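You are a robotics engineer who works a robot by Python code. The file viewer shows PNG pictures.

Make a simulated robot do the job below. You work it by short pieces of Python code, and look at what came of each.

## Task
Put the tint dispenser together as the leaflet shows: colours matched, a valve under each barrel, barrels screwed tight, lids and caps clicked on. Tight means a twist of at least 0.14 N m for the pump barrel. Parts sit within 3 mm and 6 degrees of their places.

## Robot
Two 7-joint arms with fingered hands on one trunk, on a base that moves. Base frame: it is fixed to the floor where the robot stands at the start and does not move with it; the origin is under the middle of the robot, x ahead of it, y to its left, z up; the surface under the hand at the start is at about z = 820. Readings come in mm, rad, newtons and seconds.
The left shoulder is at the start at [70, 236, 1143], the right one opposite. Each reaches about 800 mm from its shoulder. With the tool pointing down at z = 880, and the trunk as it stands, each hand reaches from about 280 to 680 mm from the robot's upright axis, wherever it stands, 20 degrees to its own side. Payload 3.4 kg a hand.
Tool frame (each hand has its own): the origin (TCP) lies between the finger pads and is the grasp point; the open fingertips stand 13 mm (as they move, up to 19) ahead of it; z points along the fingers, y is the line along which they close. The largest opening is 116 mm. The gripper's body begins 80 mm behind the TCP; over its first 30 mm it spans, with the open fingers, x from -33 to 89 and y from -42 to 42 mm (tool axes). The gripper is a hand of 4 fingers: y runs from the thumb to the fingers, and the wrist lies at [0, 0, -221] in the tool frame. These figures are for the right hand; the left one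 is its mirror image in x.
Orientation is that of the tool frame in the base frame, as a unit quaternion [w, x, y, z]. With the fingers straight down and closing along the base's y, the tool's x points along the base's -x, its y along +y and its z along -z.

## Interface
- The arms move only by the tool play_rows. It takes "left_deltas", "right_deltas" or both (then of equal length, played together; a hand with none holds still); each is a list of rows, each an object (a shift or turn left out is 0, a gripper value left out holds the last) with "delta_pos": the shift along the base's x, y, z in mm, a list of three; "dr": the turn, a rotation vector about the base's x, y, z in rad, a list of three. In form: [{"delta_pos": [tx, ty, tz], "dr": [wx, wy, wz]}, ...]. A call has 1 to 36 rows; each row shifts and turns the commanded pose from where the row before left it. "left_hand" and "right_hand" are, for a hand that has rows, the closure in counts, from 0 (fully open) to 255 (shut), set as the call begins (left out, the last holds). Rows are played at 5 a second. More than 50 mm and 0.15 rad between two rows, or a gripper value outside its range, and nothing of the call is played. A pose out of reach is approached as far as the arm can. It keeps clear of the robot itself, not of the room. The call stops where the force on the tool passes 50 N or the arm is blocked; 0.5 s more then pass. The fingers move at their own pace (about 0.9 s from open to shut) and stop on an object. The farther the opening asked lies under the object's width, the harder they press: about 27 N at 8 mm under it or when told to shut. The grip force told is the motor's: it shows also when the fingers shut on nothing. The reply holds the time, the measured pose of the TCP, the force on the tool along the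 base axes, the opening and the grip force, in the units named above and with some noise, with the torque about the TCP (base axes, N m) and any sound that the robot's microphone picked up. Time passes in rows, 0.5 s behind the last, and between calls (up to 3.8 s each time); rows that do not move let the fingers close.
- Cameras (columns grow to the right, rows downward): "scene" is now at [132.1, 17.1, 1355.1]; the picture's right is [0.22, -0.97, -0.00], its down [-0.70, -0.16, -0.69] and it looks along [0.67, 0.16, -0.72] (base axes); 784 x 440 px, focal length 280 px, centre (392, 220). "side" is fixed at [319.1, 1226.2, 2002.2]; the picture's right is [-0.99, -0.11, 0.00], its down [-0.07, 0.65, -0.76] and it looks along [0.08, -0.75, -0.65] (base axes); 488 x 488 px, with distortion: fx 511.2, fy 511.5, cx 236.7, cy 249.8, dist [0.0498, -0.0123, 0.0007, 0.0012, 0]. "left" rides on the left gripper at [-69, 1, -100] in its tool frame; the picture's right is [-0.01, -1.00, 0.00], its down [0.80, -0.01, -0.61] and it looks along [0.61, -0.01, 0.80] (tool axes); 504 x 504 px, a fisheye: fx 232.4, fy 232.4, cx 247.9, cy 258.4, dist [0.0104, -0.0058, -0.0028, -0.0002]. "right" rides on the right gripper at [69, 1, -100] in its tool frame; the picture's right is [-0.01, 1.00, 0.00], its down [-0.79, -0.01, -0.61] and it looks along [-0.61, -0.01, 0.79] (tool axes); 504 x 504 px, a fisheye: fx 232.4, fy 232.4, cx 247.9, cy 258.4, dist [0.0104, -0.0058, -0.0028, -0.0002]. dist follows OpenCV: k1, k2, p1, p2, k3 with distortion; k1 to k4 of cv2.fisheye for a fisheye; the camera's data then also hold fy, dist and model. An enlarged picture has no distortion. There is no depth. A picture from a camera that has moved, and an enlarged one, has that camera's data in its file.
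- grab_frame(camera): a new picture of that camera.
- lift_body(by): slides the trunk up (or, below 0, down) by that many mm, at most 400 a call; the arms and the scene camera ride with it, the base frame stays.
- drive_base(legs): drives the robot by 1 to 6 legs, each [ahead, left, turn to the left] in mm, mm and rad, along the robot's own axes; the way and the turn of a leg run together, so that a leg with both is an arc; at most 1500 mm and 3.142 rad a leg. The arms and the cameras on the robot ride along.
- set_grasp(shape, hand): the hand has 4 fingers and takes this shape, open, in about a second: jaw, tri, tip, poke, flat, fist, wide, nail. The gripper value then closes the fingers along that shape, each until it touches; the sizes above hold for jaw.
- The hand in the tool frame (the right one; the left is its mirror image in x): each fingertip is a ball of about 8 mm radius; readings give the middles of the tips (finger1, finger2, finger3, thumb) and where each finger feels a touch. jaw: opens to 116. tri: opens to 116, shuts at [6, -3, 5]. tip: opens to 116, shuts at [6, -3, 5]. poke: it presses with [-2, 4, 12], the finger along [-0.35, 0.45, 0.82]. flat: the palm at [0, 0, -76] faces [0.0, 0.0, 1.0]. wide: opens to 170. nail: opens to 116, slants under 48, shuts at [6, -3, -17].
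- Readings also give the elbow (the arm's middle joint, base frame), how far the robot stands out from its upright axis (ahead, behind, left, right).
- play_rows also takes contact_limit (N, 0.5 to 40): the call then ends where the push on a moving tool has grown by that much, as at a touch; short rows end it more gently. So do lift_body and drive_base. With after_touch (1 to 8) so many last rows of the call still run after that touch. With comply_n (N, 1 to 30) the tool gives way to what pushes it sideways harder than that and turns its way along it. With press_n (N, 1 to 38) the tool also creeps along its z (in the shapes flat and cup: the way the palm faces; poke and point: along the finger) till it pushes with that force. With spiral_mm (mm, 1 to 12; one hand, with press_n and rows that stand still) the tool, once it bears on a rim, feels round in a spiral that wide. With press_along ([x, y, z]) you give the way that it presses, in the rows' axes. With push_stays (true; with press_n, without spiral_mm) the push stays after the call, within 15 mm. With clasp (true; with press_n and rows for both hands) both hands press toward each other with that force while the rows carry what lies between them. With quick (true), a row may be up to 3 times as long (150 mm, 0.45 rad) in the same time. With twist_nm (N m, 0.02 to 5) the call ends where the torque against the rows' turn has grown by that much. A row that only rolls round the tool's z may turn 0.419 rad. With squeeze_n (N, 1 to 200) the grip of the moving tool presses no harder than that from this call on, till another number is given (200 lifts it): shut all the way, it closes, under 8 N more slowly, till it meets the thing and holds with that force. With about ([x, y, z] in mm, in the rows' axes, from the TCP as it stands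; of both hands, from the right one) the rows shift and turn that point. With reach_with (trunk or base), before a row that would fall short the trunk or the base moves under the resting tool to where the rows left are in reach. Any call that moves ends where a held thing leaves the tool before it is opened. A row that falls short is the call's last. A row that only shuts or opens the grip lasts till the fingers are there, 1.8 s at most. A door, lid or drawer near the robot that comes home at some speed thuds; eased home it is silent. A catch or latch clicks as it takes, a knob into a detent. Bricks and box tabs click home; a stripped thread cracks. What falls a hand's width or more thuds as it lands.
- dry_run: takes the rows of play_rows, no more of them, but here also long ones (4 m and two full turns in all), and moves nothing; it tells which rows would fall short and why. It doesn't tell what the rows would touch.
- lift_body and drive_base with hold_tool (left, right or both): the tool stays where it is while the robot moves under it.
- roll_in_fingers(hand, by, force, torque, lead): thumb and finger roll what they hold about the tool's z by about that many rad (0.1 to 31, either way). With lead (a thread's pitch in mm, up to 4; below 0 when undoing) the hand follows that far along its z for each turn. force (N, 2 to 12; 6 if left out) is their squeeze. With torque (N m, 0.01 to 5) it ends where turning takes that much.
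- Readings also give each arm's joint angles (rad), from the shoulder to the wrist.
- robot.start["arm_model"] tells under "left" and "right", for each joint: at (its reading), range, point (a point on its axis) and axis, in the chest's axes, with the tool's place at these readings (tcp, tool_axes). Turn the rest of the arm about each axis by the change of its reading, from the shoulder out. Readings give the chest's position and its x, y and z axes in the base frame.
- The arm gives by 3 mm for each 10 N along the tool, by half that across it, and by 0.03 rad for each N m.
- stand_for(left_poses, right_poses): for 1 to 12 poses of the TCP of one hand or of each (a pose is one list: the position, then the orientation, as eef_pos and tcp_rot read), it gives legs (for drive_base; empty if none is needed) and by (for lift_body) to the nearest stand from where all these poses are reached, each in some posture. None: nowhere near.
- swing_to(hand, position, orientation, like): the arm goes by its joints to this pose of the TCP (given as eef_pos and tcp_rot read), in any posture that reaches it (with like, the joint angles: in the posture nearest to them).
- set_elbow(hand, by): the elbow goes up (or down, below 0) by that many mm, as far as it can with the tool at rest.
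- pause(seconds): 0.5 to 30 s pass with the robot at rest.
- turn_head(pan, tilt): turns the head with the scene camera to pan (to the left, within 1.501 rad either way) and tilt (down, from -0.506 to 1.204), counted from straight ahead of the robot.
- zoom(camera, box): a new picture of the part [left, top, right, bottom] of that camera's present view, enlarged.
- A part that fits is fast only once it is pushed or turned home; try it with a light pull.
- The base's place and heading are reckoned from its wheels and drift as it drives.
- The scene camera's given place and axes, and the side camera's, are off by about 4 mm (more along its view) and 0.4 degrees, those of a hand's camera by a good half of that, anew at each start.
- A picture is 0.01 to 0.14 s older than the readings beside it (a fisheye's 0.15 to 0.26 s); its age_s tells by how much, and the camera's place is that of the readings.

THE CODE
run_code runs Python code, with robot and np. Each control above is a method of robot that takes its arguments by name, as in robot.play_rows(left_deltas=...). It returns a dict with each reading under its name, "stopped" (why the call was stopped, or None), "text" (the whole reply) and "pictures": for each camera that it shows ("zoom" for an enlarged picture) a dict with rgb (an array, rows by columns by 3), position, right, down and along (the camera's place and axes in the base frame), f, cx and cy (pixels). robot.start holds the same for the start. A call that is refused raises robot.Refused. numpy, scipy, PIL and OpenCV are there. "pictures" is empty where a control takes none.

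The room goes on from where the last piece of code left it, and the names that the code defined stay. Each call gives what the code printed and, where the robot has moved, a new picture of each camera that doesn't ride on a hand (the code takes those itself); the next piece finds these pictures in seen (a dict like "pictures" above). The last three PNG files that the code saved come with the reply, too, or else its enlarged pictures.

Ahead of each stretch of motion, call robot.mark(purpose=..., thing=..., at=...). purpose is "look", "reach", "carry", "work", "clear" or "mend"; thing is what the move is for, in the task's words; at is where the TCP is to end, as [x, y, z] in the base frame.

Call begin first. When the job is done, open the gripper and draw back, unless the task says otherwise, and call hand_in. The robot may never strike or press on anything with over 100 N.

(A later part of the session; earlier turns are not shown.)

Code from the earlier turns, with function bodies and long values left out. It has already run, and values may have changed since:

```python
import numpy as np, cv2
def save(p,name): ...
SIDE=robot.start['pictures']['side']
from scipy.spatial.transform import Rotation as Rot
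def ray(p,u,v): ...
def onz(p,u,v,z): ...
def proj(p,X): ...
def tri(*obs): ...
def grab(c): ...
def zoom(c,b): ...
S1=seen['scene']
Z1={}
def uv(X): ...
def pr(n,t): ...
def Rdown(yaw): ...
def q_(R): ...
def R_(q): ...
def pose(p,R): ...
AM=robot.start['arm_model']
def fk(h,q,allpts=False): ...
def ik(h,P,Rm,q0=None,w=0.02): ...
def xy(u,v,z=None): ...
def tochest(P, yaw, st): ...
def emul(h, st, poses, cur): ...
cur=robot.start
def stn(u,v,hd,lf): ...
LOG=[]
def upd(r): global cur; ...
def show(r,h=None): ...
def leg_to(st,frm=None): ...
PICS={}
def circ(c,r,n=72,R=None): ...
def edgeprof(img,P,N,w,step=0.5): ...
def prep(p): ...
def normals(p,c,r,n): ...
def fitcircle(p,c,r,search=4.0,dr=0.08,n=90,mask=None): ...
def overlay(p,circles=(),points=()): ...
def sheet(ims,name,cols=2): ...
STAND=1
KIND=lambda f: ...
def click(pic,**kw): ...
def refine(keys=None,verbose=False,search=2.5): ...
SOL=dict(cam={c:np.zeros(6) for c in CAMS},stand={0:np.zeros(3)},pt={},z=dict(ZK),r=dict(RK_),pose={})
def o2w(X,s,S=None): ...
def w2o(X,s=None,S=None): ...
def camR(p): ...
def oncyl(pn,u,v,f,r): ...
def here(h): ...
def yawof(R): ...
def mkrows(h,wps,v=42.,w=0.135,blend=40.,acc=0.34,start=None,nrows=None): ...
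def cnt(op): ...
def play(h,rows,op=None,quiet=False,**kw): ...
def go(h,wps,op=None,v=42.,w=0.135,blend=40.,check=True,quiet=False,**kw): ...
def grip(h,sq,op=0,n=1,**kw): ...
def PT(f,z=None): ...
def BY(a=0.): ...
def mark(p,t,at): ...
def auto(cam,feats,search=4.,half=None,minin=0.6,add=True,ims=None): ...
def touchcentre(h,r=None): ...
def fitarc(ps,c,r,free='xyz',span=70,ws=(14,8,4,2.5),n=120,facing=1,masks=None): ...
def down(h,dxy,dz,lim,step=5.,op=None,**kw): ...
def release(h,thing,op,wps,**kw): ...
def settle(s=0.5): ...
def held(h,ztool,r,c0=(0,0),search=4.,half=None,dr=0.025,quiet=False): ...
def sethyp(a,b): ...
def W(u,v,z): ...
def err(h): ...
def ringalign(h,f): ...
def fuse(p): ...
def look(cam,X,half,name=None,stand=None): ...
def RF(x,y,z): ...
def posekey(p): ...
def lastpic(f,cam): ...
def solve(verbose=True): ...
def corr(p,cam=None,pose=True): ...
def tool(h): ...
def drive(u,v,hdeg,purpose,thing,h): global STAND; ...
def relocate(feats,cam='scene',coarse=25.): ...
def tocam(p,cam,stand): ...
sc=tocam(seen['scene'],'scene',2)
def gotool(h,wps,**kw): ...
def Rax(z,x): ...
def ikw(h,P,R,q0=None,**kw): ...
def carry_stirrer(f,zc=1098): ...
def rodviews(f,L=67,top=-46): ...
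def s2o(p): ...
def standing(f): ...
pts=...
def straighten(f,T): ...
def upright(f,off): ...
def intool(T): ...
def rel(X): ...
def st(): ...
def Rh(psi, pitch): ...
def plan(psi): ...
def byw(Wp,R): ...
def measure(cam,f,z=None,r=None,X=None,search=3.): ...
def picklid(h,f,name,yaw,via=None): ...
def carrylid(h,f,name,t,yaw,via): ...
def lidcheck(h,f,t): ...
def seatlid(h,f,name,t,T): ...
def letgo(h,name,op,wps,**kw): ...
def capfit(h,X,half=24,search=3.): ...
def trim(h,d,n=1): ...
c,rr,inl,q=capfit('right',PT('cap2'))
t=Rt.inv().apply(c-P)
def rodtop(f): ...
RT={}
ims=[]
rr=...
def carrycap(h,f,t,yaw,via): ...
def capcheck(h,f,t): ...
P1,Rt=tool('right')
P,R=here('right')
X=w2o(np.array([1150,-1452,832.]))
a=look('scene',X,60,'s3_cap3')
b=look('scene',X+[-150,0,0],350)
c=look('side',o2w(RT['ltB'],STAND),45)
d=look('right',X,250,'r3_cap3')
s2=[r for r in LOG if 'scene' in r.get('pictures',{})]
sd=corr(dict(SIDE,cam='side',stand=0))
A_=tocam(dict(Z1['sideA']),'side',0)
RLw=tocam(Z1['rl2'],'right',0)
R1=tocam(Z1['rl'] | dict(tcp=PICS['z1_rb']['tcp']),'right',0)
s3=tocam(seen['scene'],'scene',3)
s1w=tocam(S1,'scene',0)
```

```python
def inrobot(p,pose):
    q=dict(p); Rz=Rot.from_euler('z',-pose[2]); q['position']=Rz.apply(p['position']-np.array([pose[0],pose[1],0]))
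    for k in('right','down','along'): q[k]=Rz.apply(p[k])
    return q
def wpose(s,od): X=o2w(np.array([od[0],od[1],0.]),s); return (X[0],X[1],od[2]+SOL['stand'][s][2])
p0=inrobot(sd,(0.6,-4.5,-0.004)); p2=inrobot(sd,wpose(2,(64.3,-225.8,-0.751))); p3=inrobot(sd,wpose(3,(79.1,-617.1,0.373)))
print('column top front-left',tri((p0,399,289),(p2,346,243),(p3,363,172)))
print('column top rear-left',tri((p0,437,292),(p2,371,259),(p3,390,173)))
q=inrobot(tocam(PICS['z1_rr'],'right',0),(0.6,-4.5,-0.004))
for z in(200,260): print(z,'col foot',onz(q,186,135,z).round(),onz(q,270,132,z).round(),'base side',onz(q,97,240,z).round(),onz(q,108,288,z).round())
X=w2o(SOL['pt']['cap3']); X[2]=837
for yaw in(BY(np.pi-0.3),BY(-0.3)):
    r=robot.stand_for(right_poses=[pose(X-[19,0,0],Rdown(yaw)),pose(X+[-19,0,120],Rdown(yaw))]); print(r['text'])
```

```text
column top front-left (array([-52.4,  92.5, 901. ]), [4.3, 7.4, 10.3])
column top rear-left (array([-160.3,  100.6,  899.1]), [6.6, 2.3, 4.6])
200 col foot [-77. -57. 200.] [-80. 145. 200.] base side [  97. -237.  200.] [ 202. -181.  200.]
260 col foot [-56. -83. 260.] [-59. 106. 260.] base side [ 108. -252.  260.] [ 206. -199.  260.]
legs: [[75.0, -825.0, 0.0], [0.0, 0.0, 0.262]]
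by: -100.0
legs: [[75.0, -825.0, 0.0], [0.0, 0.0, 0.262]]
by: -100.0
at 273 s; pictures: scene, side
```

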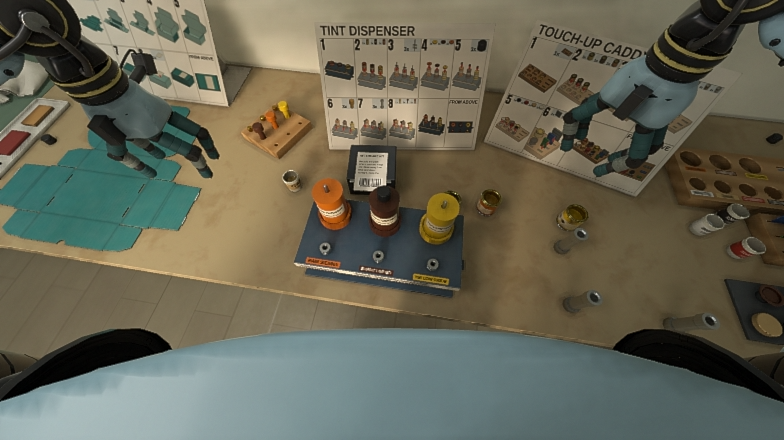

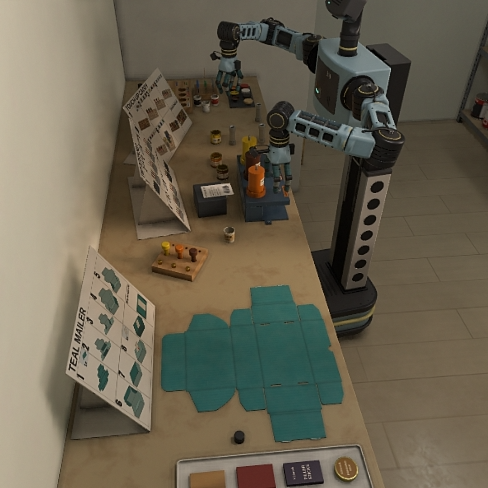

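```python
ps=grab('scene'); pd=grab('side')
from PIL import Image
Image.fromarray(ps['rgb']).resize((1568,880),Image.LANCZOS).save('a.png')
Image.fromarray(pd['rgb']).resize((1220,1220),Image.LANCZOS).save('b.png')
```

```text
at 273 s; pictures: a.png, b.png
```

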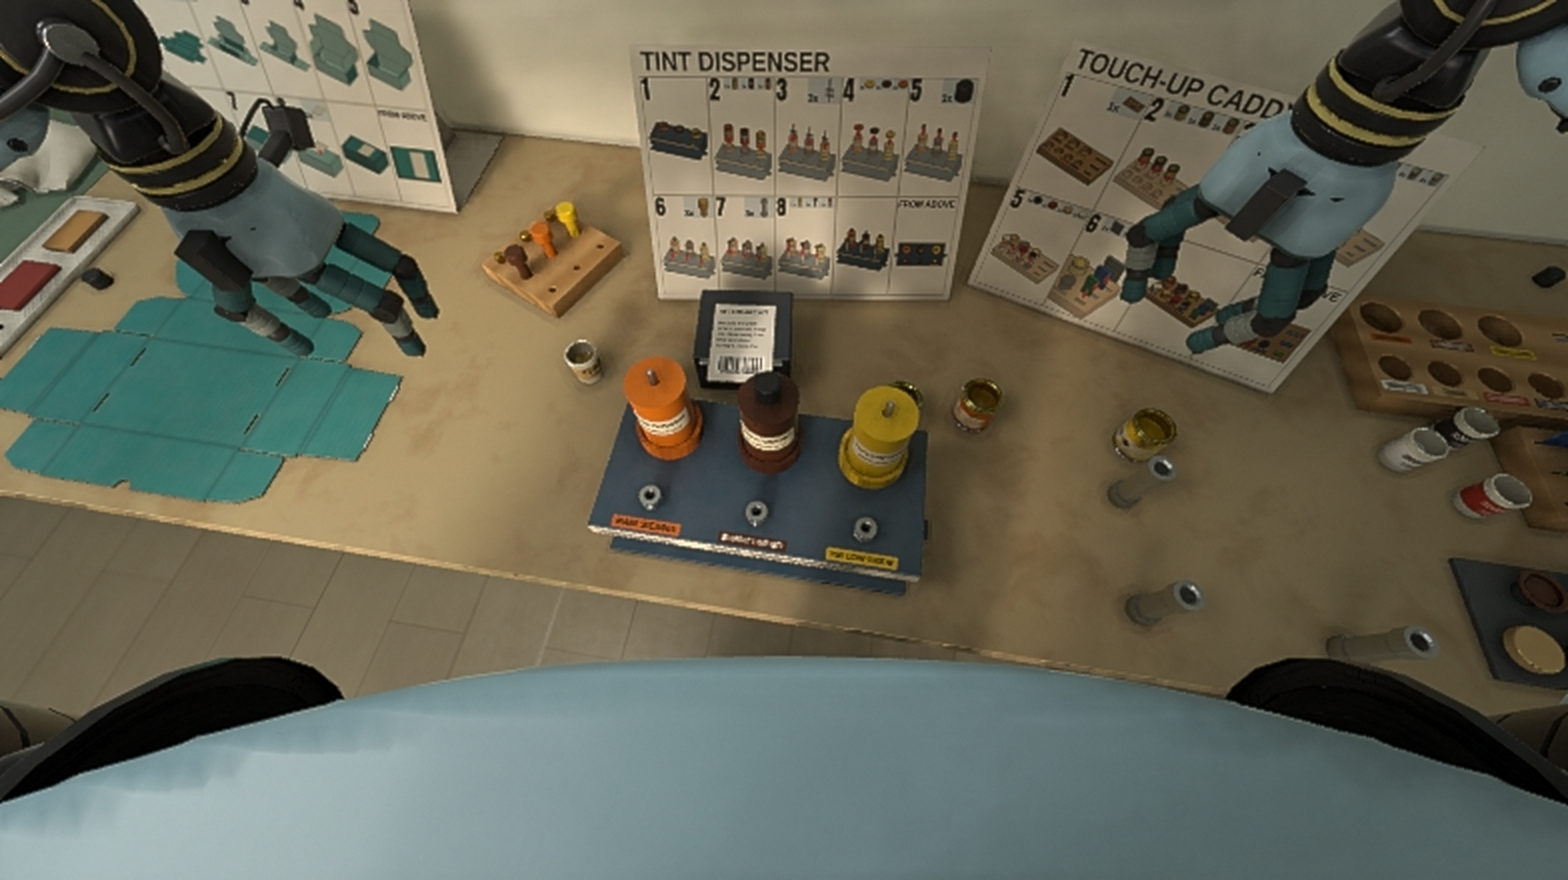

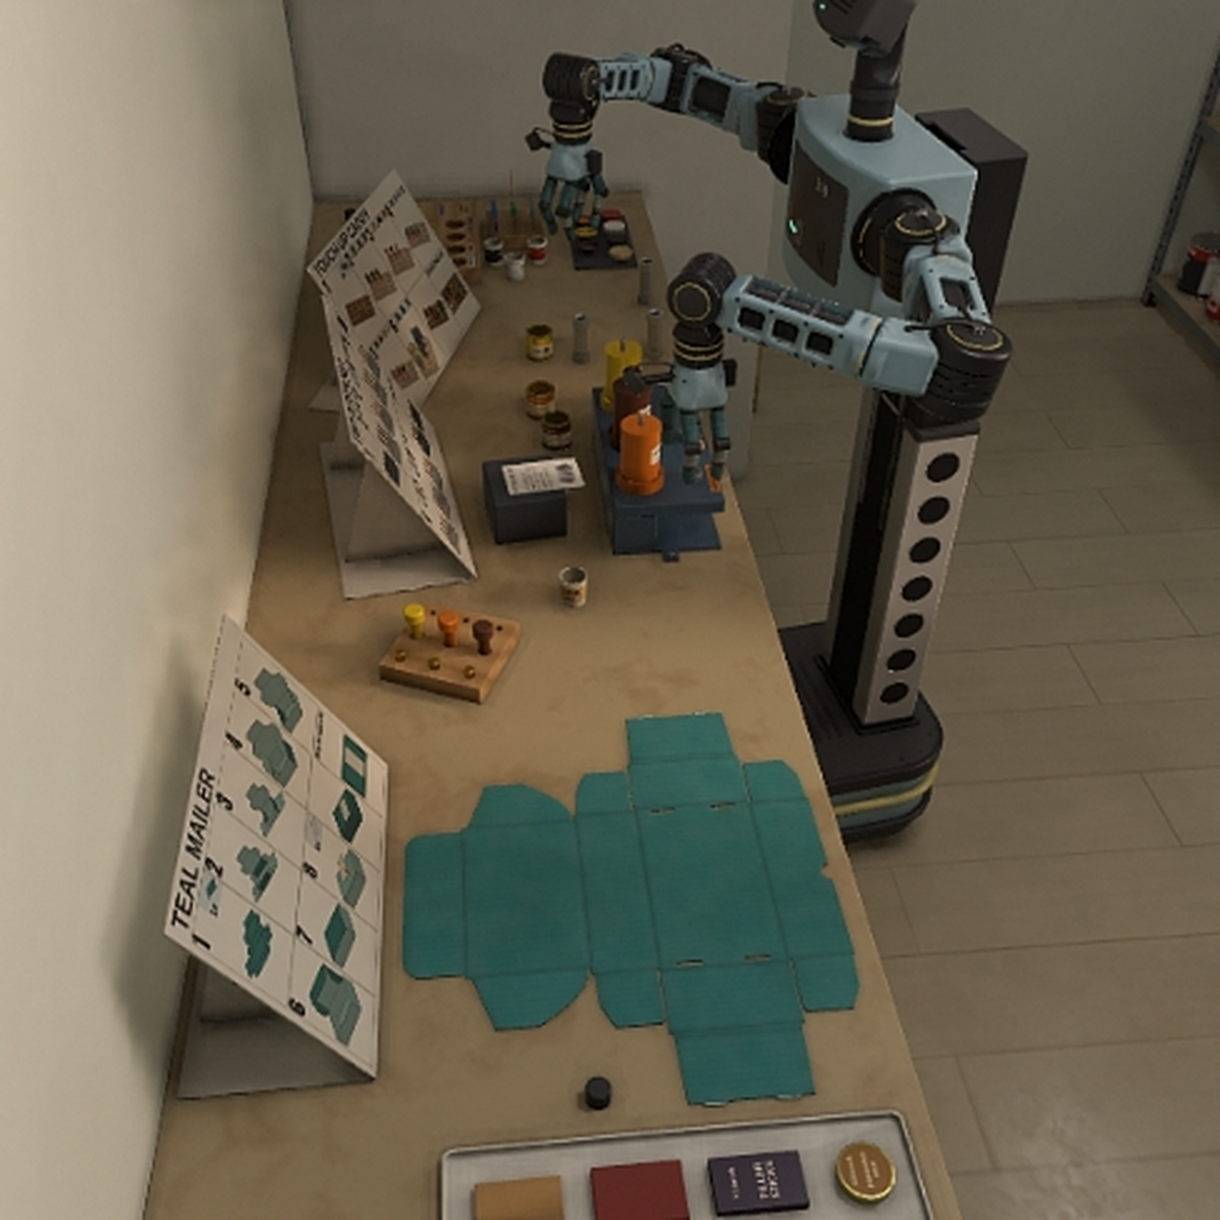

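```python
show(cur); print(cur['stands out'], cur['trunk travel left (down, up)'])
m=AM['right']; print({k:(np.round(v,2).tolist()) for k,v in m.items()})
pts=fk('right',cur['right_joint angles'],True)[2]; print(np.round(pts,0))
# elbow swivel seen so far, in the robot's frame
def rf(r,X):
    bx,by,h=r['robot x, y, heading']; return Rot.from_euler('z',-h).apply(np.array(X,float)-[bx,by,r['chest position'][2]])
last=None
for r in LOG:
    p=rf(r,r['right_eef_pos']); e=rf(r,r['right_elbow'])
    if last is None or np.linalg.norm(p-last)>40: print(r['t'],p.round(0),e.round(0),r['right_joint angles'],r['stands out']); last=p
```

```text
t 273.1 stopped: None base [79.1, -617.1, 0.373] chest [79.8, -616.2, 1274.1]
  left [327.7, -156.0, 1099.3] yaw 0.366 z [-0.002 -0.    -1.   ] F [-0.5, 0.5, -0.3] T [-0.01, 0.0, 0.01] open 71.1 grip 0.1 q [1.419, 1.398, -1.253, 2.061, -1.515, 1.731, -0.915] elb [28.6, -97.2, 1271.9]
  right [559.5, -751.2, 1129.2] yaw 2.605 z [-0.003  0.005 -1.   ] F [-0.2, -0.3, 0.0] T [-0.02, -0.01, 0.05] open 42.0 grip 0.0 q [1.435, 1.288, -1.164, 2.08, -1.463, 1.826, 0.14] elb [418.6, -1014.8, 1273.2]
  >> left_mean force: [-0.09, 0.02, -0.06]
  >> right_mean force: [0.29, 0.06, 0.08]
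[496.0, 263.0, 567.0, 561.0] [-780.0, 160.0]
Traceback (most recent call last):
  File "code108", line 2, in <module>
    m=AM['right']; print({k:(np.round(v,2).tolist()) for k,v in m.items()})
                             ~~~~~~~~^^^^^
numpy._core._exceptions._UFuncOutputCastingError: Cannot cast ufunc 'multiply' output from dtype('float64') to dtype('bool') with casting rule 'same_kind'
at 273 s; pictures: none, as the robot has not moved
```

```python
m=AM['right']; print(m)
pts=fk('right',cur['right_joint angles'],True)[2]; print(np.round(pts,0))
def rf(r,X):
    bx,by,h=r['robot x, y, heading']; return Rot.from_euler('z',-h).apply(np.array(X,float)-[bx,by,r['chest position'][2]])
last=None
for r in LOG:
    p=rf(r,r['right_eef_pos']); e=rf(r,r['right_elbow'])
    if last is None or np.linalg.norm(p-last)>40: print(r['t'],p.round(0),e.round(0),r['right_joint angles'],r['stands out']); last=p
```

```text
{'at': [0.67056, 2.01044, -0.52011, 1.93505, -1.18194, 1.62543, 1.69629], 'range': [[-1.15192, 2.96706], [-0.40143, 2.56563], [-2.56563, 2.56563], [0.03491, 2.51327], [-2.86234, 2.86234], [-2.00713, 2.00713], [-3.00197, 3.00197]], 'point': [[67.6, -168.3, 0.4], [67.6, -235.2, 0.4], [45.8, -309.5, 27.8], [22.5, -488.7, 97.1], [121.4, -503.0, 113.5], [325.9, -477.3, 125.5], [326.0, -477.3, 70.5]], 'axis': [[0.0, -1.0, 0.0007], [-0.7822, -0.0005, -0.6231], [-0.2652, -0.9046, 0.3336], [-0.1005, 0.37, 0.9236], [0.9905, 0.1248, 0.0578], [-0.1249, 0.9922, -0.0006], [0.0032, -0.0002, -1.0]], 'slides': [False, False, False, False, False, False, False], 'tcp': [326.6, -477.3, -95.9], 'tool_axes': [[-1.0, 0.0002, -0.0032], [0.0002, 1.0, -0.0002], [0.0032, -0.0002, -1.0]]}
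[[  68. -168.    0.]
 [  68. -235.    0.]
 [  90. -314.   -3.]
 [ 170. -491.   -2.]
 [ 255. -444.   26.]
 [ 394. -301.   79.]
 [ 395. -301.   24.]]
3.9 [ 332. -473.  -98.] [  24. -485.   96.] [0.67, 2.009, -0.52, 1.936, -1.183, 1.627, 1.696] [603.0, 263.0, 481.0, 560.0]
42.0 [ 396. -571. -378.] [ 118. -499.  -52.] [0.396, 1.4, -0.714, 1.316, -1.651, 1.225, 1.599] [435.0, 263.0, 563.0, 646.0]
52.1 [ 389.    1. -260.] [ 325. -295.  -82.] [1.244, 0.33, -1.372, 1.848, -1.852, 1.737, 0.11] [483.0, 263.0, 565.0, 354.0]
58.3 [ 317.    9. -209.] [ 338. -294.  -34.] [1.429, 0.319, -1.415, 2.08, -1.642, 1.733, 0.391] [411.0, 263.0, 565.0, 352.0]
62.9 [ 330. -402. -145.] [  47. -504.   23.] [1.332, 1.765, -1.093, 2.185, -1.389, 1.738, 0.511] [399.0, 263.0, 564.0, 574.0]
233.8 [ 229. -535. -438.] [  27. -509.   14.] [1.025, 1.831, -1.885, 1.822, -1.66, 0.714, 0.154] [496.0, 263.0, 567.0, 632.0]
242.5 [ 400.  121. -221.] [ 337. -181.  -32.] [1.438, -0.105, -1.428, 1.374, -1.731, 1.693, 1.613] [496.0, 263.0, 570.0, 292.0]
245.6 [ 402.  122. -263.] [ 336. -177.  -52.] [1.377, -0.108, -1.492, 1.347, -1.778, 1.62, 1.595] [496.0, 263.0, 570.0, 292.0]
252.4 [ 388. -556. -266.] [  88. -511.   -1.] [1.159, 1.613, -1.309, 1.56, -1.559, 1.421, -0.651] [496.0, 263.0, 567.0, 641.0]
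256.1 [ 419. -619. -438.] [ 190. -468.  -78.] [0.969, 1.131, -1.471, 0.717, -1.388, 1.094, -1.129] [496.0, 263.0, 567.0, 703.0]
265.6 [ 371.   25. -224.] [ 339. -282.  -33.] [1.436, 0.265, -1.45, 1.854, -1.684, 1.686, 0.62] [496.0, 263.0, 569.0, 331.0]
272.6 [ 398. -300. -144.] [ 171. -494.   -1.] [1.436, 1.29, -1.162, 2.082, -1.461, 1.826, 0.14] [496.0, 263.0, 567.0, 561.0]
at 273 s; pictures: none, as the robot has not moved
```

```python
print(uv(SOL['pt']['cap3']))
print(sorted({round(r['chest position'][2]) for r in LOG}))
cap=np.array(SOL['pt']['cap3'])
for (u,v,hd,lf) in [(115,-1300,35,130),(105,-1320,35,130),(100,-1330,40,130),(115,-1340,30,130),(100,-1300,30,30),(90,-1300,30,0)]:
    s=stn(u,v,hd,lf); sh=np.array(s[:2])+Rot.from_euler('z',s[2]).apply([68,-235,0])[:2]
    az=np.arctan2(*(cap[:2]-sh)[::-1])
    for nm,yaw,px in [('farpair',az,-18.9),('camfar',az+np.pi-0.5,18.9),('side',az+np.pi/2,18.9)]:
        R=Rdown(yaw); P=cap-R.apply([px,0,0]); P[2]=837.3
        t=emul('right',s,[(P+[0,0,120],yaw),(P,yaw)],cur)
        Wr=np.linalg.norm(np.r_[P[:2]-sh,P[2]+221-1143.6-lf])
        print((u,v,hd,lf),nm,'az %.2f'%az,'wrist dist %.0f'%Wr,t[:110].replace('\n',' '))
```

```text
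[  819.8 -1618.4   840.2]
[1273, 1274, 1275, 1276, 1277, 1278, 1280]
(115, -1300, 35, 130) farpair az -0.11 wrist dist 564 right hand would fall short: row 1, 2 (row 1: joint 7 at its end (1 is at the shoulder); short by 104.0 mm and
(115, -1300, 35, 130) camfar az -0.11 wrist dist 566 every row is in reach right fingertips at the last pose, as now bent (base frame): [[666.0, -1105.0, 835.0], [
(115, -1300, 35, 130) side az -0.11 wrist dist 582 every row is in reach right fingertips at the last pose, as now bent (base frame): [[666.0, -1076.0, 835.0], [
(105, -1320, 35, 130) farpair az -0.07 wrist dist 568 every row is in reach right fingertips at the last pose, as now bent (base frame): [[686.0, -1030.0, 835.0], [
(105, -1320, 35, 130) camfar az -0.07 wrist dist 570 every row is in reach right fingertips at the last pose, as now bent (base frame): [[681.0, -1089.0, 835.0], [
(105, -1320, 35, 130) side az -0.07 wrist dist 585 right hand would fall short: row 2 (row 2: the arm is stretched; short by 8.0 mm and 0.0 rad; the last pose is
(100, -1330, 40, 130) farpair az -0.09 wrist dist 563 right hand would fall short: row 1, 2 (row 1: joint 7 at its end (1 is at the shoulder); short by 108.0 mm and
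(100, -1330, 40, 130) camfar az -0.09 wrist dist 565 every row is in reach right fingertips at the last pose, as now bent (base frame): [[645.0, -1131.0, 835.0], [
(100, -1330, 40, 130) side az -0.09 wrist dist 580 every row is in reach right fingertips at the last pose, as now bent (base frame): [[647.0, -1102.0, 835.0], [
(115, -1340, 30, 130) farpair az -0.00 wrist dist 563 every row is in reach right fingertips at the last pose, as now bent (base frame): [[711.0, -956.0, 835.0], [7
(115, -1340, 30, 130) camfar az -0.00 wrist dist 566 every row is in reach right fingertips at the last pose, as now bent (base frame): [[714.0, -1015.0, 835.0], [
(115, -1340, 30, 130) side az -0.00 wrist dist 581 every row is in reach right fingertips at the last pose, as now bent (base frame): [[709.0, -986.0, 835.0], [7
(100, -1300, 30, 30) farpair az -0.07 wrist dist 557 every row is in reach right fingertips at the last pose, as now bent (base frame): [[722.0, -996.0, 935.0], [7
(100, -1300, 30, 30) camfar az -0.07 wrist dist 559 every row is in reach right fingertips at the last pose, as now bent (base frame): [[722.0, -1056.0, 935.0], [
(100, -1300, 30, 30) side az -0.07 wrist dist 575 every row is in reach right fingertips at the last pose, as now bent (base frame): [[718.0, -1026.0, 935.0], [
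(90, -1300, 30, 0) farpair az -0.06 wrist dist 561 every row is in reach right fingertips at the last pose, as now bent (base frame): [[732.0, -998.0, 965.0], [7
(90, -1300, 30, 0) camfar az -0.06 wrist dist 563 every row is in reach right fingertips at the last pose, as now bent (base frame): [[732.0, -1057.0, 965.0], [
(90, -1300, 30, 0) side az -0.06 wrist dist 580 every row is in reach right fingertips at the last pose, as now bent (base frame): [[728.0, -1028.0, 965.0], [
at 273 s; pictures: scene, side
```

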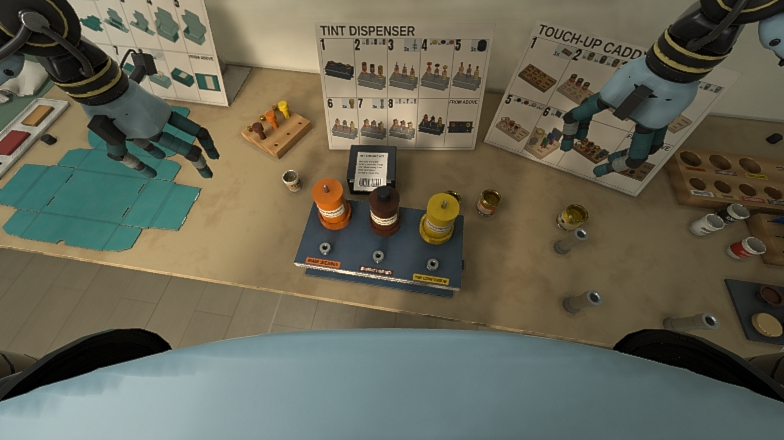

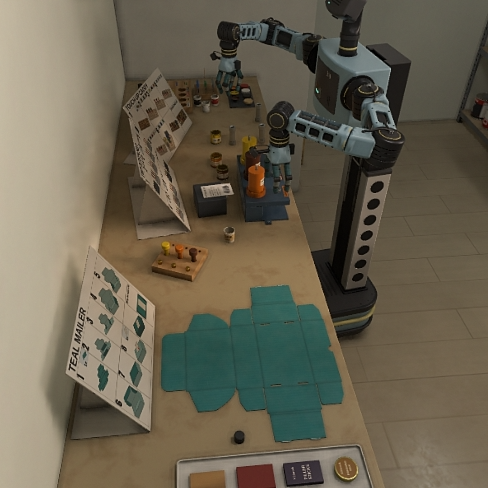

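```python
drive(110,-1310,36,'reach','cap','right')
show(cur); print(LOG[-2]['text'][-400:])
ps=grab('scene'); Image.fromarray(ps['rgb']).resize((1568,880),Image.LANCZOS).save('a.png')
```

```text
leg [-1.22179e+02 -7.11591e+02  4.75000e-01] aim [ 3.841940e+02 -1.263985e+03  8.480000e-01] got [384.1, -1263.1, 0.863] None
t 278.1 stopped: None base [384.1, -1263.1, 0.863] chest [382.9, -1260.2, 1273.3]
  left [385.6, -737.6, 1097.6] yaw 0.851 z [-0.001 -0.003 -1.   ] F [0.0, -0.4, 0.1] T [0.02, -0.02, 0.02] open 71.1 grip 0.0 q [1.419, 1.398, -1.253, 2.061, -1.515, 1.731, -0.915] elb [96.5, -827.0, 1274.2]
  right [871.2, -1154.8, 1128.9] yaw 3.092 z [-0.006  0.004 -1.   ] F [0.5, -0.1, -0.2] T [-0.02, 0.0, -0.01] open 42.0 grip 0.1 q [1.435, 1.288, -1.164, 2.082, -1.463, 1.826, 0.14] elb [863.3, -1451.9, 1273.1]
  >> left_mean force: [-0.29, 0.15, 0.11]
  >> right_mean force: [-0.09, 0.39, 0.0]
ight_joint angles: [1.435, 1.288, -1.164, 2.08, -1.463, 1.826, 0.14]
right_elbow: [863.3, -1451.9, 1273.1]
trunk travel left (down, up): [-780.0, 160.0]
robot x, y, heading: [384.1, -1263.1, 0.863]
stands out: [496.0, 263.0, 567.0, 561.0]
chest position: [383.1, -1260.6, 1273.3]
chest axes: [[0.6518, 0.7584, -0.0019], [-0.7584, 0.6518, 0.0003], [0.0015, 0.0012, 1.0]]
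head pan, tilt: [0.002, 1.098]
at 278 s; pictures: scene, side, a.png
```

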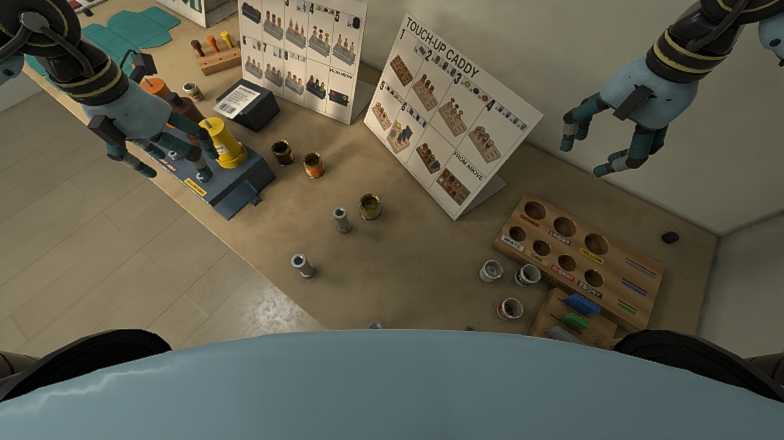

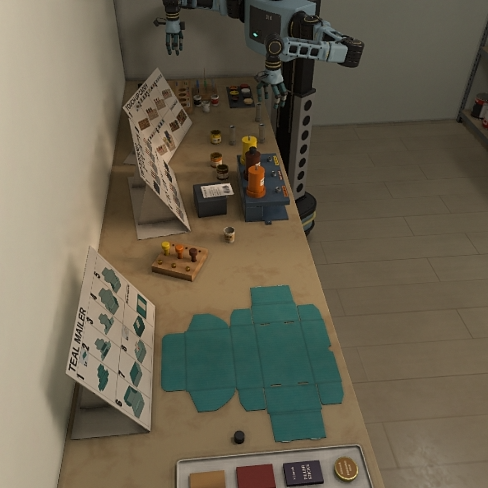

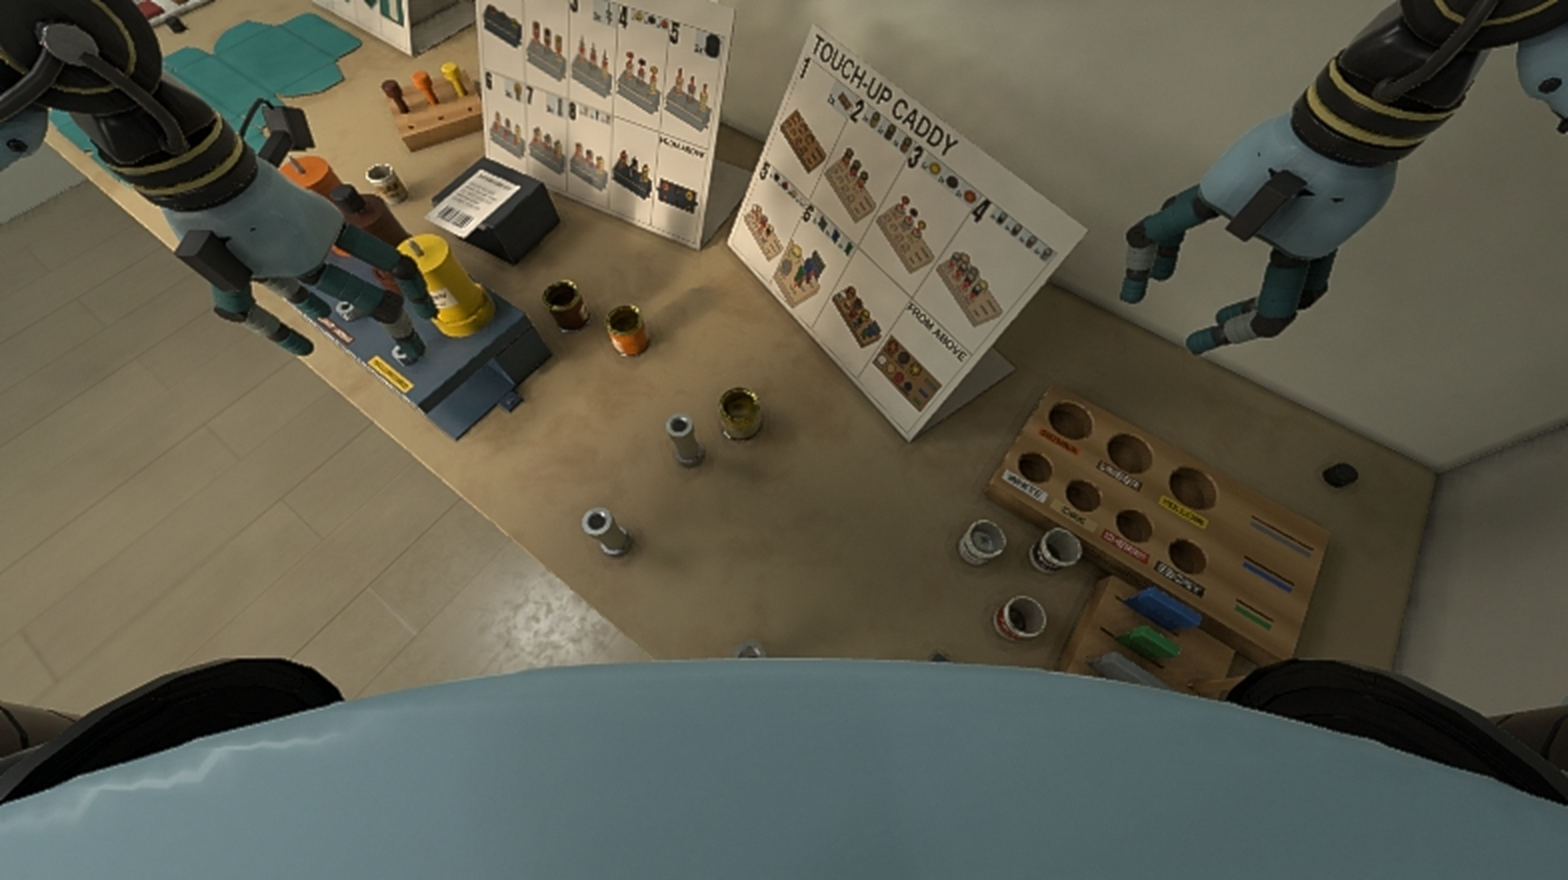

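```python
relocate(['bar1','bar2','ltY','plO','plY'])
ims=auto('scene',['bar1','bar2','ltY','plO','plY','plB'],minin=0.7)
solve()
ps=grab('scene'); ps['cam']='scene'; q=corr(ps,'scene',pose=False)
for nm,(a,b) in dict(corner=(718.5,235.5),wall=(560,156),cab=(700,315)).items(): print(nm,uv(o2w(onz(q,a,b,820.5),STAND)))
X=PT('cap3'); c,rr,inl,qc=capfit('scene',X,half=40,search=10); print(X,c,rr,inl, uv(o2w(c,STAND)))
sheet(ims,'a.png',3); overlay(qc,[(c,rr),(c-[0,0,20],13)]).save('b.png')
```

```text
coarse bar1 [-1.1 -7.2  0. ] 14.9 0.97
coarse bar2 [-1.5 -6.3  0. ] 14.9 0.96
coarse ltY [-3.7 -7.   0. ] 29.0 0.7
Traceback (most recent call last):
  File "code112", line 1, in <module>
    relocate(['bar1','bar2','ltY','plO','plY'])
    ~~~~~~~~^^^^^^^^^^^^^^^^^^^^^^^^^^^^^^^^^^^
  File "code44", line 5, in relocate
    r=SOL['r'].get(KIND(f),RK_[KIND(f)]); X=PT(f); q=corr(look(cam,X,r+coarse+12))
                           ~~~^^^^^^^^^
KeyError: 'pl'
at 278 s; pictures: 972_zoom.png, 974_zoom.png, 976_zoom.png
```

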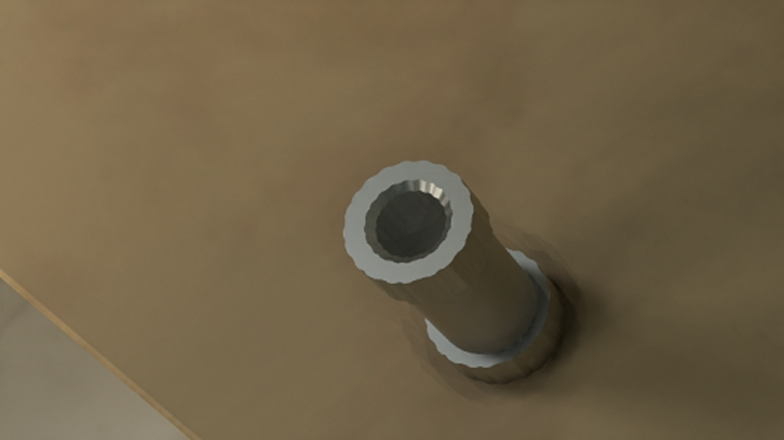

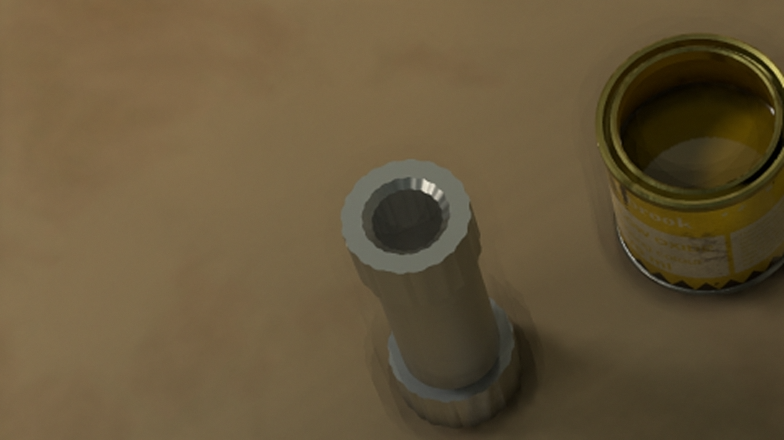

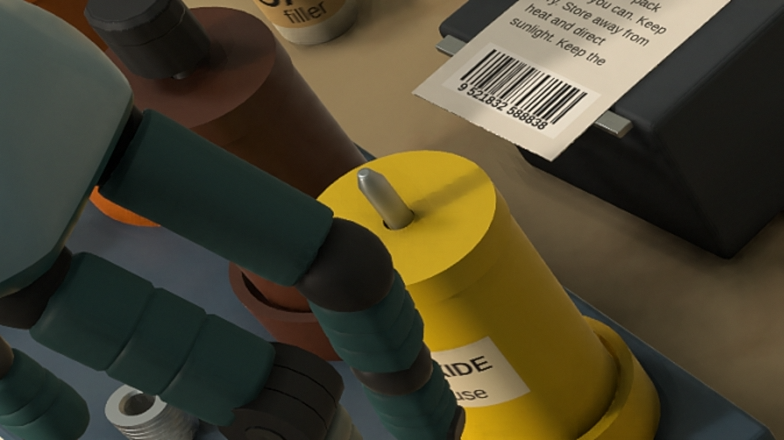

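```python
relocate(['bar1','bar2','ltY'])
ims=auto('scene',['bar1','bar2','ltY'],minin=0.65)
solve()
ps=grab('scene'); ps['cam']='scene'; q=corr(ps,'scene',pose=False)
for nm,(a,b) in dict(corner=(718.5,235.5),wall=(560,156),cab=(700,315)).items(): print(nm,uv(o2w(onz(q,a,b,820.5),STAND)))
X=PT('cap3'); c,rr,inl,qc=capfit('scene',X,half=40,search=10); print(X,c,rr,inl, uv(o2w(c,STAND)))
sheet(ims,'a.png',3); overlay(qc,[(c,rr),(c-[0,0,20],13)]).save('b.png')
```

```text
coarse bar1 [-1.1 -7.2  0. ] 14.9 0.97
coarse bar2 [-1.5 -6.3  0. ] 14.9 0.93
coarse ltY [-3.7 -7.   0. ] 29.0 0.68
stand [-17.19845572   9.48910619 -13.52233679] [ 0.1  0.  -0.1 -0.  -0.1]
scene bar1 shift [-0.  -0.1] r 14.90 rms 0.97 inl 0.51
scene bar2 shift [-0.1  0. ] r 14.84 rms 0.96 inl 0.59
scene ltY shift [-0.1  0. ] r 29.01 rms 0.34 inl 0.67
scene [0.22 3.5  3.65] [-0.238  0.021 -0.019] sd [0.5  0.76 0.94 0.27 0.34 0.28] med res 0.21
left [ 3.16 -1.45 -1.81] [-0.337 -0.053 -0.057] sd [0.46 0.77 1.05 0.89 0.72 0.63] med res 0.10
right [ 0.35  0.71 -2.7 ] [-0.093  0.151  0.26 ] sd [0.34 0.77 1.02 0.76 0.53 0.49] med res 0.10
stands {1: [-3.85, 5.1, -0.56], 2: [-2.87, 3.42, 0.14], 3: [-3.03, 7.97, -1.16], 4: [0.99, 7.44, -0.04]}
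z {'ring': 930.8, 'sp': 926.3, 'can': 911.1, 'lid': 836.8, 'bar': 905.9, 'v': 859.2, 'pl': 892.6, 'st': 940.6, 'cap': 840.2, 'ct': 1000.9, 'h': 850.3, 'lt': 1010.3}
touch res [[0.1, 0.4], [-0.4, -0.1]] pose rms [0.42 0.3  0.24 0.22 0.17 0.13]
corner [  936.2 -1704.4   820.5]
wall [  932.7 -1293.1   820.5]
cab [  701.3 -1710.4   820.5]
[ 1124.14538152 -1430.25905184   840.24164189] [ 1125.04996908 -1421.44188955   840.24164189] 11.378571736140053 0.17777777777777778 [  822.5 -1610.    840.2]
at 278 s; pictures: b.png
```

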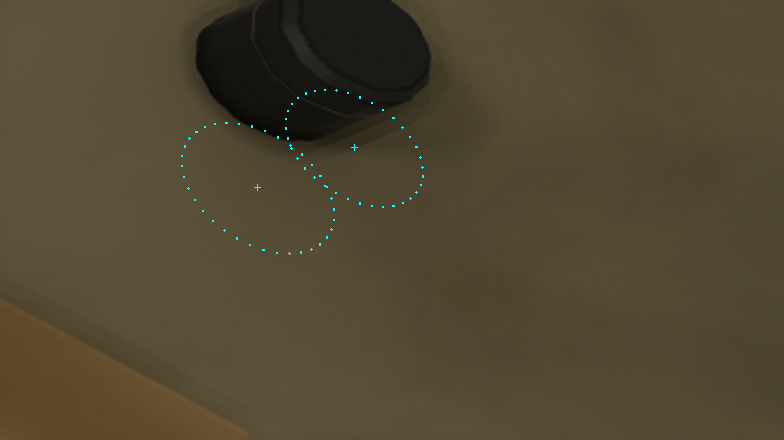

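```python
relocate(['bar1','bar2'])
ims=auto('scene',['bar1','bar2'],minin=0.45)
solve()
ps=grab('scene'); ps['cam']='scene'; q=corr(ps,'scene',pose=False)
for nm,(a,b) in dict(corner=(718.5,235.5),wall=(560,156),cab=(700,315)).items(): print(nm,uv(o2w(onz(q,a,b,820.5),STAND)))
X=PT('cap3'); c,rr,inl,qc=capfit('scene',X,half=40,search=10); print(X,c,rr,inl, uv(o2w(c,STAND)))
overlay(qc,[(c,rr),(c-[0,0,20],13)]).save('b.png')
```

```text
coarse bar1 [ 8.8 -0.6  0. ] 14.9 0.96
coarse bar2 [7.8 2.9 0. ] 14.8 0.97
stand [-16.87474383   9.33090089 -13.22792267] [ 0.1 -0.  -0.1  0.  -0.4]
scene bar1 shift [ 0.1 -0.2] r 14.89 rms 1.00 inl 0.53
scene bar2 shift [-0. -0.] r 14.84 rms 0.96 inl 0.63
scene [0.22 3.5  3.66] [-0.238  0.021 -0.019] sd [0.5  0.57 0.61 0.27 0.33 0.28] med res 0.21
left [ 3.15 -1.46 -1.8 ] [-0.337 -0.053 -0.058] sd [0.46 0.6  0.7  0.88 0.72 0.63] med res 0.10
right [ 0.35  0.7  -2.68] [-0.093  0.152  0.26 ] sd [0.34 0.57 0.69 0.76 0.53 0.49] med res 0.10
stands {1: [-3.84, 5.09, -0.56], 2: [-2.86, 3.41, 0.14], 3: [-3.02, 7.97, -1.16], 4: [-17.24, 9.58, -1.57]}
z {'ring': 930.8, 'sp': 926.3, 'can': 911.1, 'lid': 836.8, 'bar': 905.8, 'v': 859.2, 'pl': 892.6, 'st': 940.6, 'cap': 840.2, 'ct': 1000.9, 'h': 850.3, 'lt': 1010.3}
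touch res [[0.1, 0.4], [-0.4, -0.1]] pose rms [0.42 0.3  0.24 0.22 0.17 0.13]
corner [  907.9 -1720.1   820.5]
wall [  915.3 -1308.9   820.5]
cab [  672.9 -1719.8   820.5]
[ 1146.6309601  -1412.08961658   840.21966548] [ 1148.79249588 -1412.4064884    840.21966548] 10.679432275475305 0.6555555555555556 [  821.9 -1619.2   840.2]
at 278 s; pictures: b.png
```

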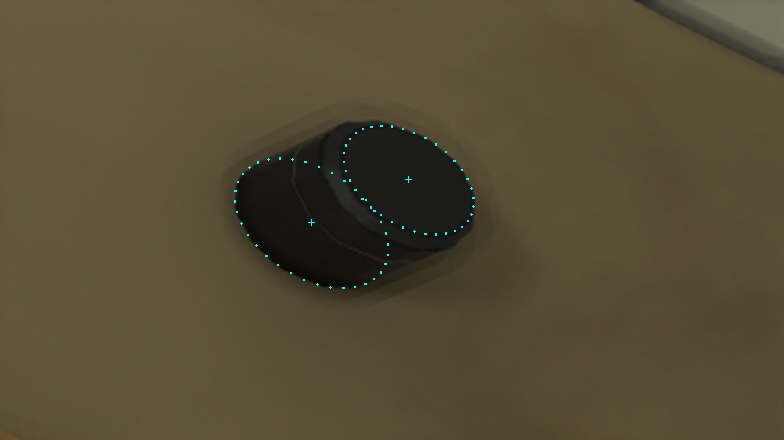

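```python
SOL['pt']['cap3']=o2w(c,STAND); CAP=c.copy()
h='right'; yaw=BY(-0.95)+np.pi; R=Rdown(yaw); G=CAP-R.apply([18.9,0,0]); G[2]=837.3
print(yaw,G,uv(o2w(G,STAND)))
Hv=G+[0,0,38]
wps=[(W(790,-1390,1010),R,70),(W(808,-1520,925),R,50),(Hv+[0,0,22],R,20),(Hv,R)]
rows=mkrows(h,wps,v=40); print(len(rows),robot.dry_run(right_deltas=rows+[dict(delta_pos=[0,0,-38])])['text'][:200])
P,Rr=here(h); q=cur['right_joint angles']
sh=RF(68,-235,1273)
for r in rows:
    P=P+r['delta_pos']; Rr=Rot.from_rotvec(r['dr'])*Rr; q,e,el=ikw(h,P,Rr,q)
    w=P+[0,0,221]-sh; L=np.linalg.norm(w); al=np.arccos(min(1,(275**2+L*L-305**2)/(2*275*L))); d=w/L; n=np.cross(d,[0,0,1]); n/=np.linalg.norm(n)
    ew=sh+275*(np.cos(al)*d+np.sin(al)*n)
    print(uv(o2w(P,STAND)),'elbow',uv(o2w(el,STAND)),'worst',uv(o2w(ew,STAND)),np.round(q[6],2),round(e,3))
```

```text
2.418922684507068 [ 1134.61669235 -1399.90622464   837.3       ] [  810.9 -1603.8   837.3]
15 every row is in reach
right fingertips at the last pose, as now bent (base frame): [[1129.0, -1435.0, 834.0], [1100.0, -1409.0, 833.0], [1139.0, -1366.0, 833.0], [1166.0, -1390.0, 834.0]]
[  619.6 -1310.4  1122.3] elbow [  539.  -1595.8  1269.8] worst [  533.2 -1600.2  1303.2] 0.13 0.0
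[  639.7 -1319.8  1109. ] elbow [  536.  -1600.2  1267.6] worst [  531.8 -1603.3  1297.8] 0.13 0.0
[  669.3 -1333.6  1089.5] elbow [  533.9 -1603.3  1264.5] worst [  531.5 -1604.9  1289.5] 0.13 0.0
[  698.9 -1347.4  1070. ] elbow [  534.2 -1602.6  1260.9] worst [  533.1 -1603.2  1281.1] 0.13 0.0
[  728.5 -1361.3  1050.5] elbow [  536.9 -1598.1  1256.5] worst [  536.5 -1598.2  1272.3] 0.13 0.0
[  756.7 -1376.9  1030.4] elbow [  540.4 -1591.8  1251.6] worst [  540.4 -1591.6  1263.1] 0.14 0.0
[  778.9 -1398.9  1008.9] elbow [  541.4 -1589.3  1246.9] worst [  541.4 -1588.8  1253.1] 0.15 0.0
[  793.  -1426.4   986.9] elbow [  539.4 -1591.9  1243.1] worst [  538.8 -1591.3  1242.8] 0.05 0.0
[  799.3 -1457.4   965.9] elbow [  534.7 -1598.9  1240.7] worst [  532.8 -1598.4  1232.9] -0.03 0.0
[  803.7 -1489.2   945.4] elbow [  530.6 -1604.3  1238.1] worst [  527.  -1604.3  1223.2] -0.12 0.0
[  807.1 -1522.4   927.2] elbow [  527.6 -1607.8  1235.2] worst [  522.1 -1608.2  1214.6] -0.23 0.0
[  809.3 -1557.5   912.7] elbow [  525.5 -1610.   1232. ] worst [  518.2 -1610.7  1207.6] -0.34 0.0
[  810.4 -1588.7   902.1] elbow [  524.8 -1609.8  1228.1] worst [  516.7 -1610.6  1202.4] -0.45 0.0
[  810.8 -1602.8   886.2] elbow [  527.4 -1603.6  1219.7] worst [  518.7 -1604.2  1194.8] -0.52 0.0
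[  810.9 -1603.8   875.3] elbow [  529.5 -1598.3  1213.7] worst [  520.5 -1598.8  1189.6] -0.54 0.0
at 278 s; pictures: scene, side
```

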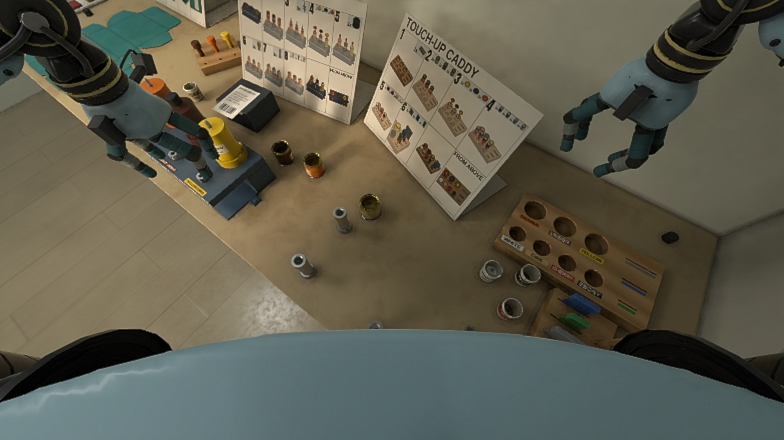

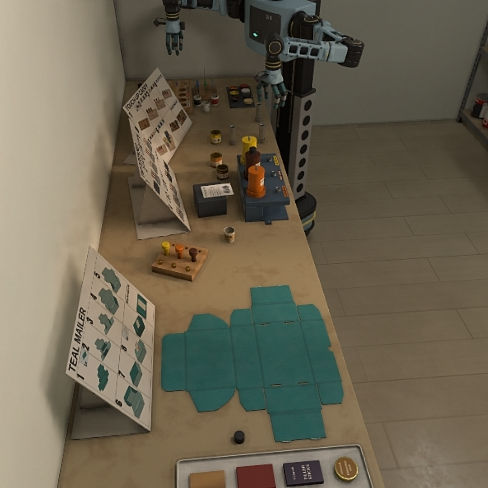

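```python
Hv=G+[0,0,26]
wps=[(W(790,-1390,1010),R,70),(W(808,-1520,925),R,50),(Hv+[0,0,26],R,20),(Hv,R)]
mark('reach','cap',G)
gotool(h,wps,op=44,v=40,quiet=True); settle(); show(cur,h)
P,Rt=tool(h); c,rr,inl,q=capfit(h,CAP,half=30,search=5); print(P,'cap',c,rr,inl,'in tool',Rt.inv().apply(c-P).round(2), cur['right_fingertips'])
overlay(q,[(c,rr),(c-[0,0,20],13)]).save('a.png'); save(grab(h),'b.png')
```

```text
t 282.9 stopped: None base [384.1, -1263.2, 0.863] chest [383.6, -1260.8, 1273.3]
  right [1135.9, -1402.2, 862.9] yaw 2.422 z [-0.001  0.003 -1.   ] F [-0.1, -0.7, -0.2] T [0.01, -0.02, 0.04] open 43.5 grip 0.1 q [0.878, 1.234, -1.295, 0.716, -1.414, 1.154, -0.574] elb [857.5, -1450.1, 1204.3]
  >> left_mean force: [0.03, -0.36, -0.14]
  >> right_mean force: [-0.38, 0.14, 0.27]
[ 1135.74459262 -1401.62316608   863.1994272 ] cap [ 1147.64950402 -1411.7018621    840.21966548] 10.47231327223152 0.7333333333333333 in tool [15.66 -0.2  22.94] [[19.8, 30.0, 4.1], [-19.3, 29.9, 5.1], [-18.7, -30.0, 5.4], [18.4, -30.3, 4.2]]
at 283 s; pictures: scene, side, a.png, b.png
```

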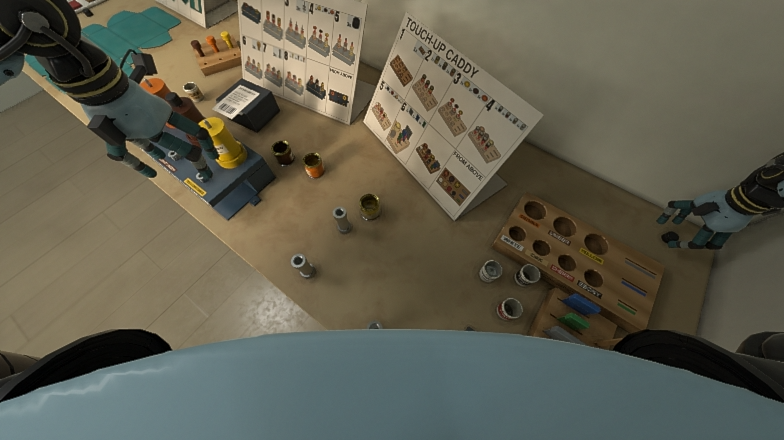

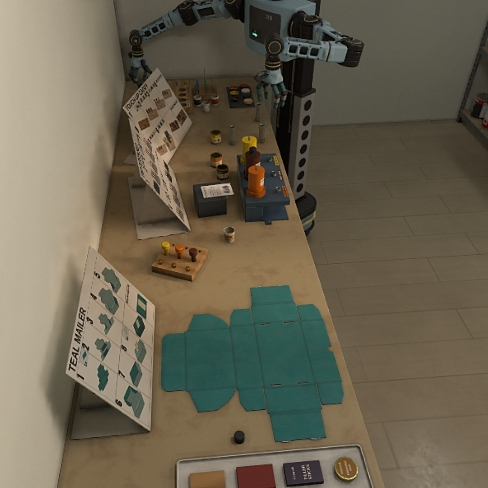

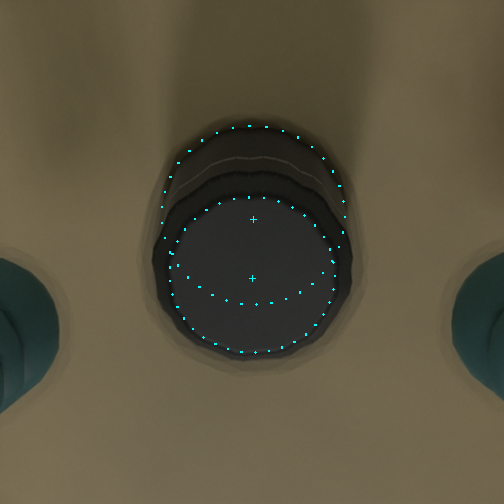

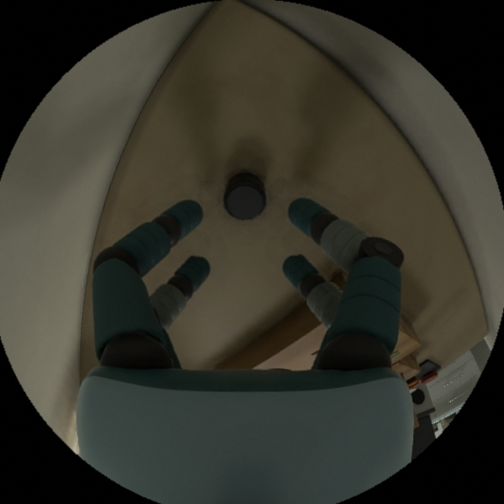

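```python
t=Rt.inv().apply(c-P); d=Rt.apply([t[0]-19.0,t[1],0]); print(d)
down(h,d[:2],837.3-P[2],6,step=9,quiet=True); settle(); show(cur,h)
P,Rt=tool(h); c,rr,inl,q=capfit(h,c,half=30,search=3); t=Rt.inv().apply(c-P); print(P,'cap',c,rr,inl,'in tool',t.round(2), cur['right_fingertips'])
overlay(q,[(c,rr),(c-[0,0,20],13)]).save('a.png')
```

```text
[-2.38319849  2.35206056  0.00927156]
t 285.0 stopped: None base [384.1, -1263.2, 0.863] chest [383.5, -1260.7, 1273.3]
  right [1133.4, -1397.5, 838.2] yaw 2.422 z [-0.001  0.003 -1.   ] F [-0.4, 0.1, -0.1] T [0.02, -0.01, 0.01] open 43.5 grip 0.0 q [0.845, 1.157, -1.293, 0.618, -1.395, 1.115, -0.613] elb [859.8, -1439.0, 1189.5]
  >> left_mean force: [0.0, 0.36, 0.3]
  >> right_mean force: [-0.63, -0.08, -0.44]
[ 1132.38836272 -1396.68143278   838.42512978] cap [ 1146.60809397 -1410.09938555   840.21966548] 10.572372102289885 0.7777777777777778 in tool [19.53  0.74 -1.84] [[19.8, 30.0, 4.1], [-19.3, 29.9, 5.1], [-18.7, -30.0, 5.4], [18.4, -30.3, 4.2]]
at 285 s; pictures: scene, side, a.png
```

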